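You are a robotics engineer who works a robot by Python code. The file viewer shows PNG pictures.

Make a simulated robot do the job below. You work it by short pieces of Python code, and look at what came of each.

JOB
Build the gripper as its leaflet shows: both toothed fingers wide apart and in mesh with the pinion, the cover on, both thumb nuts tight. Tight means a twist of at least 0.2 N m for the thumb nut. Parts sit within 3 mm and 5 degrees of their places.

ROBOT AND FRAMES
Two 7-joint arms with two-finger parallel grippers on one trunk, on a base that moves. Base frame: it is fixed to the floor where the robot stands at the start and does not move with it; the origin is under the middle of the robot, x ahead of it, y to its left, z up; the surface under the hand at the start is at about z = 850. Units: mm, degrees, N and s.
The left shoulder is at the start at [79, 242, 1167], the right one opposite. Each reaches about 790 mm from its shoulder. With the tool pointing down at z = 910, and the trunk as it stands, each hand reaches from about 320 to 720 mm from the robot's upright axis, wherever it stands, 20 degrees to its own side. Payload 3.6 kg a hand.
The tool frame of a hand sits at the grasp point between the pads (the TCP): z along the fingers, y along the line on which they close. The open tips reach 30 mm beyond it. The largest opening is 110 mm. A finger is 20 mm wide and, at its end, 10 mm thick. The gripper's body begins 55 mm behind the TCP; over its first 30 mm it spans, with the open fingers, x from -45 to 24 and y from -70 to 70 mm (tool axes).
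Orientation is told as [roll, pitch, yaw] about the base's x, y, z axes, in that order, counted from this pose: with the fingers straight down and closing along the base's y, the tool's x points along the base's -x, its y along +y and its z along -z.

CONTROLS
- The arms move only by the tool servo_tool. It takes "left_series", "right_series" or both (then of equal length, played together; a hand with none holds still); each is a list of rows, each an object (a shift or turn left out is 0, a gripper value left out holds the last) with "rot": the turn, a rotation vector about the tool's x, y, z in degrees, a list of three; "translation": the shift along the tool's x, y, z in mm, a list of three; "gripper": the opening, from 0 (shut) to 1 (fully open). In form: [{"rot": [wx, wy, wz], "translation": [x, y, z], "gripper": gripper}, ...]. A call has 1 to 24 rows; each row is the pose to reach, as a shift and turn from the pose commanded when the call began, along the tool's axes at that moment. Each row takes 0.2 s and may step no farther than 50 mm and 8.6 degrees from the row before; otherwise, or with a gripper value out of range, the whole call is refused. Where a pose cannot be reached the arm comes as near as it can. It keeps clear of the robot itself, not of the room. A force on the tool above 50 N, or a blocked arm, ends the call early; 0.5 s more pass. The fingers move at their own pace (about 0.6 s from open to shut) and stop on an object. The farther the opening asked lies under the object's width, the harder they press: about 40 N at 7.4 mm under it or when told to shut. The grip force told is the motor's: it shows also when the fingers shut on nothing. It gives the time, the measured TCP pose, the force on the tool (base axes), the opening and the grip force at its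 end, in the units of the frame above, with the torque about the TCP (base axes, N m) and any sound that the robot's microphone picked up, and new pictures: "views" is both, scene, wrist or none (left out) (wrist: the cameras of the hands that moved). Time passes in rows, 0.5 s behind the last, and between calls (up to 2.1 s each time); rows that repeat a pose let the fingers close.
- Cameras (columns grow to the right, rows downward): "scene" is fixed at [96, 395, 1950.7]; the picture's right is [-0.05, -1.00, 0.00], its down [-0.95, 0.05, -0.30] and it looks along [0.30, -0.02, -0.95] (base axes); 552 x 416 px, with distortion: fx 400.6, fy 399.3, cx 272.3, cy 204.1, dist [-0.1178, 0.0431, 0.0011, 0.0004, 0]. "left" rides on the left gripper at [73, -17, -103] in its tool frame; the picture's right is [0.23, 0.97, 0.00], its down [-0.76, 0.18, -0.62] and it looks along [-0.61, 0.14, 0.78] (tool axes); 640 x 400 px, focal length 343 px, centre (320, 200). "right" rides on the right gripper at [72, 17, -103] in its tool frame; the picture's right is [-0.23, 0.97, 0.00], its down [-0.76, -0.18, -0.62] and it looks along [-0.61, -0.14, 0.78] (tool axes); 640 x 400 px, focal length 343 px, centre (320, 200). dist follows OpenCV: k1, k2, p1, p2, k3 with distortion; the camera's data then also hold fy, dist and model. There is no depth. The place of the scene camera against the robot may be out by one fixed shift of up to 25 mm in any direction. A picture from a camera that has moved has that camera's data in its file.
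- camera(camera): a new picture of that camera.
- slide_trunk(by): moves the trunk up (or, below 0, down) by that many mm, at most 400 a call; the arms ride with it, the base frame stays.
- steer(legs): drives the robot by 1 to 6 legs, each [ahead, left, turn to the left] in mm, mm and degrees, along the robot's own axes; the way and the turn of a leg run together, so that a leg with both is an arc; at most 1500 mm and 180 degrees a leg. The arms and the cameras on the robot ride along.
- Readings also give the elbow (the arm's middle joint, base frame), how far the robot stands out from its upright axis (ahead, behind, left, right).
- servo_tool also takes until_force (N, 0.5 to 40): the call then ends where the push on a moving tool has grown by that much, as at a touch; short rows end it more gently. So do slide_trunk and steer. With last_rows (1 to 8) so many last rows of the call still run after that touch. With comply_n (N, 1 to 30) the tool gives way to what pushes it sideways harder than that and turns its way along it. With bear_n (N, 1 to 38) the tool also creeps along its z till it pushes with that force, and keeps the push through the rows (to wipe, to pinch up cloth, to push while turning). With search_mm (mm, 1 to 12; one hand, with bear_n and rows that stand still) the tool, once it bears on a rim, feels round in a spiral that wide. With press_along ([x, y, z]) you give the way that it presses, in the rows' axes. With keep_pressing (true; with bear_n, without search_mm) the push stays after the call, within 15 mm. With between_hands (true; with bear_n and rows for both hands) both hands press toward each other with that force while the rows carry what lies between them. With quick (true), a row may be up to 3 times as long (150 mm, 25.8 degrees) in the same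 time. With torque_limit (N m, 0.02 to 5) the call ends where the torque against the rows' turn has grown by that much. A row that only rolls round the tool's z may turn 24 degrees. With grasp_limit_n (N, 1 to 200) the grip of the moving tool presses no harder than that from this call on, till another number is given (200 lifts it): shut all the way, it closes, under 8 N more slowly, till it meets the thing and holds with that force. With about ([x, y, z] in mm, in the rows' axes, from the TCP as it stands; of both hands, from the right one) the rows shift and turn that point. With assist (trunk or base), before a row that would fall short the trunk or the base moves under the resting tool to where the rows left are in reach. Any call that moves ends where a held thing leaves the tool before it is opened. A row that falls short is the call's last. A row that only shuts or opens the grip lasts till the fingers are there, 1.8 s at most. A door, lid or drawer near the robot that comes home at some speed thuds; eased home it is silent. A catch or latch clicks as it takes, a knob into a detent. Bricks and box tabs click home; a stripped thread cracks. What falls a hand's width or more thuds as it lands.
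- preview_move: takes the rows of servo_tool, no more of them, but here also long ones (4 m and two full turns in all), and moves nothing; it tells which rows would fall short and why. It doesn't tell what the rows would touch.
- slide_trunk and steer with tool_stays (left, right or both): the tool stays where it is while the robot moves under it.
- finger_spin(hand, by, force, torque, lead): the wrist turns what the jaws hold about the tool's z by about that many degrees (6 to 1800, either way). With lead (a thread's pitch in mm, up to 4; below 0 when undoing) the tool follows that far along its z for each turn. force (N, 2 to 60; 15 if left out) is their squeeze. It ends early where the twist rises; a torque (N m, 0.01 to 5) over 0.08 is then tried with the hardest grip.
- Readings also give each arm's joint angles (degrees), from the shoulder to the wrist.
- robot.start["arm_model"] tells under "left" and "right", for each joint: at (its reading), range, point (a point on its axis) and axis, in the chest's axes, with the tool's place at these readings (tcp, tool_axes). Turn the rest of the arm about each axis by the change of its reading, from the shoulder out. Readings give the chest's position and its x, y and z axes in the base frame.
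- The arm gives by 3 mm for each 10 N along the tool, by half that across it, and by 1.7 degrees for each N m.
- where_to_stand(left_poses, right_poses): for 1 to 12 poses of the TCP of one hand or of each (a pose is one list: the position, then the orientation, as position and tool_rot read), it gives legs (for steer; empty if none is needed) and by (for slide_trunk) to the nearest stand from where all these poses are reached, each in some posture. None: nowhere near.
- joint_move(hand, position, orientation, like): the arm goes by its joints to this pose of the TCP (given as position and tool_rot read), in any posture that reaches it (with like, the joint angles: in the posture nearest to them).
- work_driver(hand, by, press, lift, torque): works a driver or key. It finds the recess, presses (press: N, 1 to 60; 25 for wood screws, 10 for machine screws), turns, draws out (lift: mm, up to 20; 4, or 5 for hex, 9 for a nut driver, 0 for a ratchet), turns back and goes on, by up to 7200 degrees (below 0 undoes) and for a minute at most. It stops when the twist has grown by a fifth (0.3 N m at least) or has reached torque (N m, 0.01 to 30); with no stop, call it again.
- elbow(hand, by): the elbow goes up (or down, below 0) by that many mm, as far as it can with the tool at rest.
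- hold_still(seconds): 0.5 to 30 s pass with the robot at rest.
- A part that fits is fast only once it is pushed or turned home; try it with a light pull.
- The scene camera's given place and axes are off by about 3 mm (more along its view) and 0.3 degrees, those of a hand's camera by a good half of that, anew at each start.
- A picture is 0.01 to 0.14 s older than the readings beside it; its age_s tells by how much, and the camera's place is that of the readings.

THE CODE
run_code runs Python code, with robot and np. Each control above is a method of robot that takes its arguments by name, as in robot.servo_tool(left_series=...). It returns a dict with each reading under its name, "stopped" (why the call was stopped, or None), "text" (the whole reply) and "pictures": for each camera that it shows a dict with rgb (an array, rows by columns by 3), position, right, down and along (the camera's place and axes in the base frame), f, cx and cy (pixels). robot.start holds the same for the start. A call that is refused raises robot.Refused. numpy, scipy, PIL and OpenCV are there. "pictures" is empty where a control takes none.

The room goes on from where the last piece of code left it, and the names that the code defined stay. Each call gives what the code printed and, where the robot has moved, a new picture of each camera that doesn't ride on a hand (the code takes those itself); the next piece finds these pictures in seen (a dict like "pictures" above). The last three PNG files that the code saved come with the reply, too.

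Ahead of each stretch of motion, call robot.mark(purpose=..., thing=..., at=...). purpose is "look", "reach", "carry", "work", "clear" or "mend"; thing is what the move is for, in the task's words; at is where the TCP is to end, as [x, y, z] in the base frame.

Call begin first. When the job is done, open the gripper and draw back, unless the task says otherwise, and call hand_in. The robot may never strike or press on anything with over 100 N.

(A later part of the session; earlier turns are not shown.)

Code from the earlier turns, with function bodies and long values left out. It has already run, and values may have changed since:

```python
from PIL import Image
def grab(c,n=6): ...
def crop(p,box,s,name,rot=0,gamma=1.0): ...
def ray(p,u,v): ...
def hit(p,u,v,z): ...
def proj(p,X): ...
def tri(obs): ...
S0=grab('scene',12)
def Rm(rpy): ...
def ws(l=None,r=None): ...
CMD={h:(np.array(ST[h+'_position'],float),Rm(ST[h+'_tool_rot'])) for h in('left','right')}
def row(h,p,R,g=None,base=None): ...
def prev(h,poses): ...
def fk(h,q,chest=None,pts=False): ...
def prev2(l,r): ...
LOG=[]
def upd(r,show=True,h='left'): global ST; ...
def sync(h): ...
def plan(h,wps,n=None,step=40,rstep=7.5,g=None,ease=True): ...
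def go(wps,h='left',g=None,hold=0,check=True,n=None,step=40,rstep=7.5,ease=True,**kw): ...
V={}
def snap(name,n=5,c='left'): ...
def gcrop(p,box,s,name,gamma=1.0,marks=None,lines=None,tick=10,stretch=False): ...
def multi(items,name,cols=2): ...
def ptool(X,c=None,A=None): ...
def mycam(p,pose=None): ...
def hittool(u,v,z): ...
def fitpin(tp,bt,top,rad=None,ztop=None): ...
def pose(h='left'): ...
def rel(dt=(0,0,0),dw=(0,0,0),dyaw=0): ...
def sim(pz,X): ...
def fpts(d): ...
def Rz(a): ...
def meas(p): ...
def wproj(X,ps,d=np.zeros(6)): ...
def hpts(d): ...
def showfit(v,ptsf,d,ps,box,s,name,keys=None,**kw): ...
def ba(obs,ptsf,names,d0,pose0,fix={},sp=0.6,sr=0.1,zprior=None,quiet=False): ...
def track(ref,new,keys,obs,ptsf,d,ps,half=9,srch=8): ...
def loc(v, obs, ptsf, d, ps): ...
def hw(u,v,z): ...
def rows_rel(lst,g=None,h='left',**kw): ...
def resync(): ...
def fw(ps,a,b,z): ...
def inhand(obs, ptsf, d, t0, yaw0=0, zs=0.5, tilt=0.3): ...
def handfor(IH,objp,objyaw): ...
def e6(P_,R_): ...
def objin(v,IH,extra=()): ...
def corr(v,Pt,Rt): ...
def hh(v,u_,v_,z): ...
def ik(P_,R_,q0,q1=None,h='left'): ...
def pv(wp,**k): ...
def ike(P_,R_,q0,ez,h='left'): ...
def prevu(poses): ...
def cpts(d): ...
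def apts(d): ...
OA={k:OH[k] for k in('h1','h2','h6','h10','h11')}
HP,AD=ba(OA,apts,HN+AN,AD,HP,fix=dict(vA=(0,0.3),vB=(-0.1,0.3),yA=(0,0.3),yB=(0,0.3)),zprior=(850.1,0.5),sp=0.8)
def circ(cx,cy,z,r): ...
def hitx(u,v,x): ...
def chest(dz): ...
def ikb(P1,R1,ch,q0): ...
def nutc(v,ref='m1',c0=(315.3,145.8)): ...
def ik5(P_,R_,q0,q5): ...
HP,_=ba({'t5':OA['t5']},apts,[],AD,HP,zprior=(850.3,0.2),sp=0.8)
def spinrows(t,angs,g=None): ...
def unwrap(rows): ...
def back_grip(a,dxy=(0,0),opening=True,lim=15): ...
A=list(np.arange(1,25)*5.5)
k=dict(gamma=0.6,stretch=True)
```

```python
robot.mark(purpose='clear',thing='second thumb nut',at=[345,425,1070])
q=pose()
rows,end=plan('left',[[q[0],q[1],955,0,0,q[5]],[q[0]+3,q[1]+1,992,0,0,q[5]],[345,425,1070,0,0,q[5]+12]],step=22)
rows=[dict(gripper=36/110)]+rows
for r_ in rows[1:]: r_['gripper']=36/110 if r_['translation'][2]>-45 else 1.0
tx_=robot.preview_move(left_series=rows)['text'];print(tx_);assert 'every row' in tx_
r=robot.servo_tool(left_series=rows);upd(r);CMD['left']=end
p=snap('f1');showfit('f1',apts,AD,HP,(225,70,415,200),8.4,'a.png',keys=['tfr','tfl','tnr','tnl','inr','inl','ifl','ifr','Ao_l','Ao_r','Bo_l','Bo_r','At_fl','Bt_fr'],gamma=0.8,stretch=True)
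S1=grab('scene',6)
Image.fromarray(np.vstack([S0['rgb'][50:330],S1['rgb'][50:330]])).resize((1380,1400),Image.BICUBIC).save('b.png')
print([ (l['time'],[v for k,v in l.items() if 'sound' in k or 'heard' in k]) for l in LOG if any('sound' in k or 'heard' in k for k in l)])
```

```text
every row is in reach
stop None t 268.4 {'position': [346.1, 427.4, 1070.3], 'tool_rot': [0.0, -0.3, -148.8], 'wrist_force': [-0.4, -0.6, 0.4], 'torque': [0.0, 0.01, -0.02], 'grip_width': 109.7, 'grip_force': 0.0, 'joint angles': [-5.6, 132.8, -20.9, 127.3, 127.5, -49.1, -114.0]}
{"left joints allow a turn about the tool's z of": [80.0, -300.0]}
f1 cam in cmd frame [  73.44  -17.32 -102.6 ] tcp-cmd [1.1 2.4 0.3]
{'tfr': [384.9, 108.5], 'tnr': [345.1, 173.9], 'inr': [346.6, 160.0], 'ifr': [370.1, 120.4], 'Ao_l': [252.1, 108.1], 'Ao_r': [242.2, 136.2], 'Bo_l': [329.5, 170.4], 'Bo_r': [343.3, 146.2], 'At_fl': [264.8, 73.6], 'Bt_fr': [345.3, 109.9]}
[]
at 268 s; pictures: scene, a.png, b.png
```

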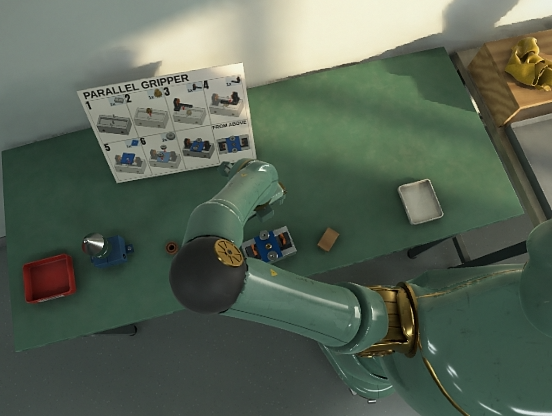

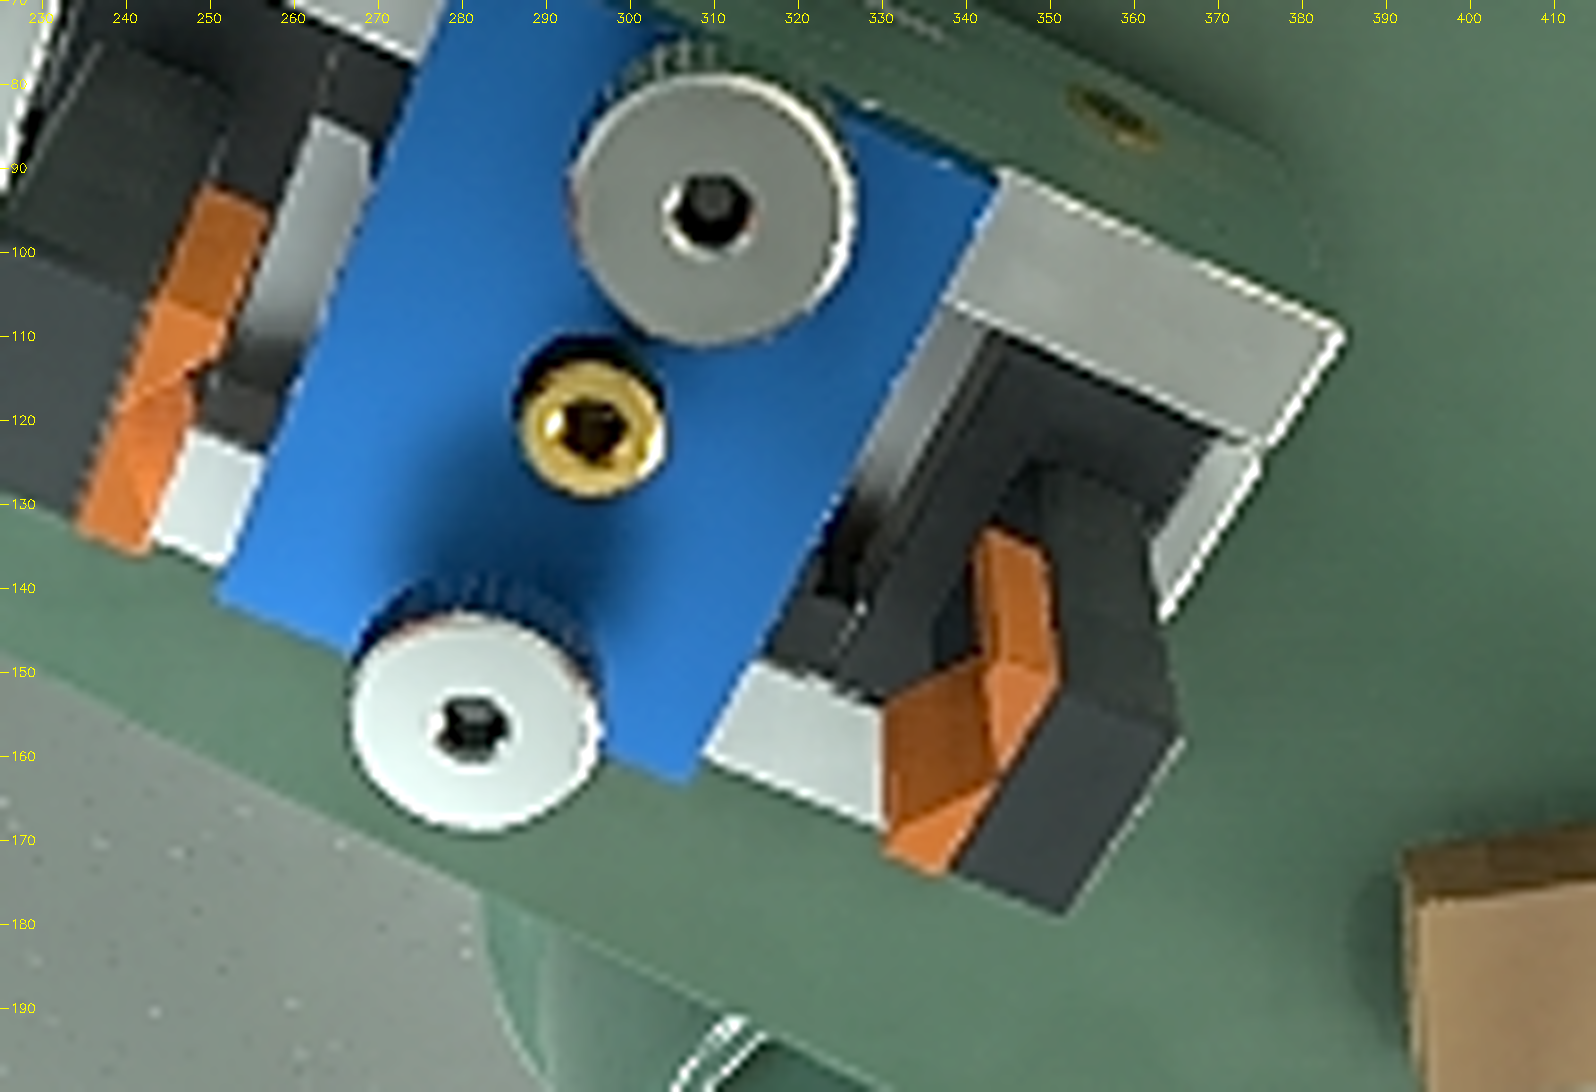

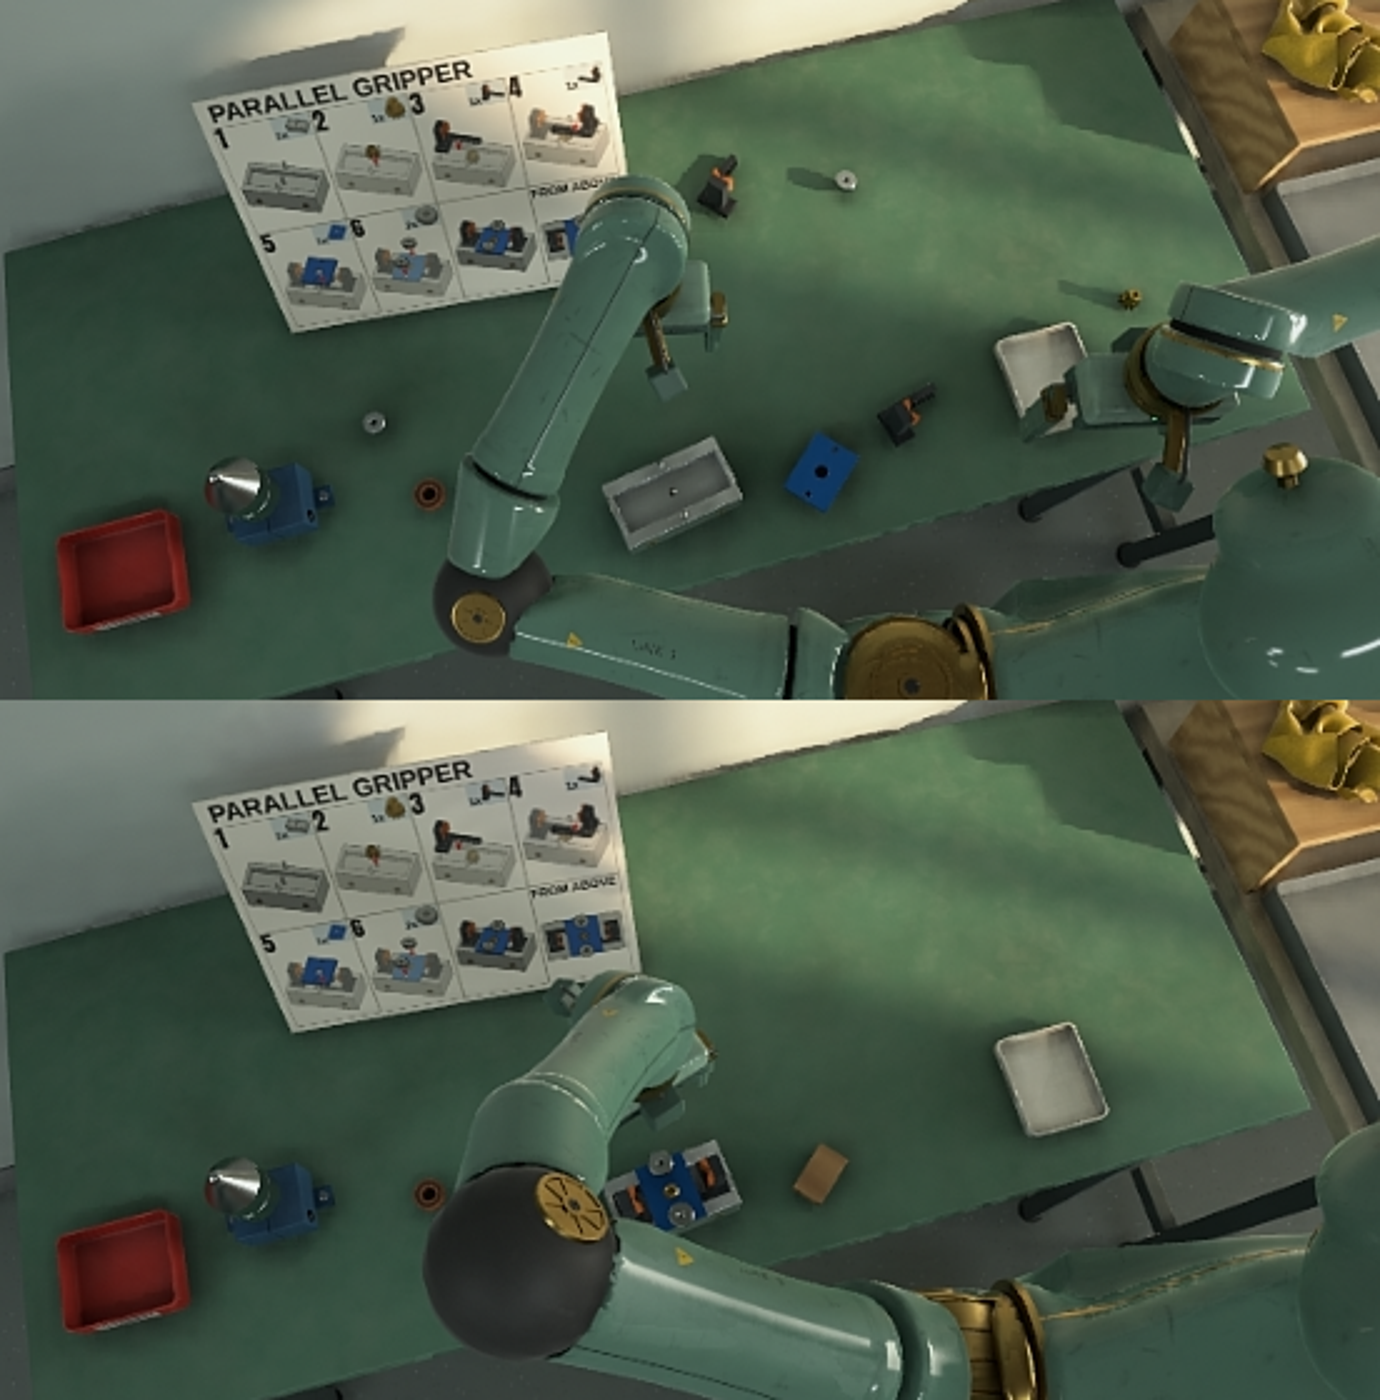

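```python
OA['f1']=dict(tfr=(385.5,109.5),ifr=(370.5,121.5),Ao_l=(252.3,108.5),Ao_r=(242.3,136.5),Bo_l=(330,171.3),Bo_r=(344,148),At_fl=(265.3,73.8),Bt_fr=(345.5,110.6))
OA['t13']=dict(tnl=(177,112.2),ifr=(488.7,48.3),tfr=(520.5,14),Ao_r=(225.5,122),Bo_l=(432.2,167.3),Bo_r=(463,105.8))
HP,AD=ba({k:OA[k] for k in('f1','t13')},apts,['uA','uB'],AD,HP,zprior=(850.3,0.2),sp=0.8)
print('nuts at z 72',hh('f1',309.8,96,72),hh('f1',281.2,157.3,72))
print('cover corners',hh('f1',250.5,141.3,53.65),hh('f1',306.5,163.7,53.65),hh('f1',344,92.7,53.65))
```

```text
pose [294.58 405.27 850.27 -70.91] +- [0.63 0.62 0.19 0.11]
{'uA': -58.82, 'uB': 60.64}
f1 d [-0.37  0.15 -0.16  0.01  0.06 -0.01] true-cmd [ 0.18  1.27 -0.18] rms 0.43 {}
t13 d [ 0.37 -0.15  0.77 -0.03  0.06  0.01] true-cmd [-0.19  0.81  0.44] rms 0.74 {'tfr': [1.4, 0.2], 'Bo_l': [-1.4, -0.5], 'Bo_r': [0.3, -1.2]}
nuts at z 72 [ 0.26 29.84 72.  ] [  0.07 -29.38  72.  ]
cover corners [-27.68 -36.73  53.65] [ 26.3  -37.25  53.65] [26.56 36.97 53.65]
at 268 s; pictures: none, as the robot has not moved
```

Request:
hand_in()

```text
Handed in.
```

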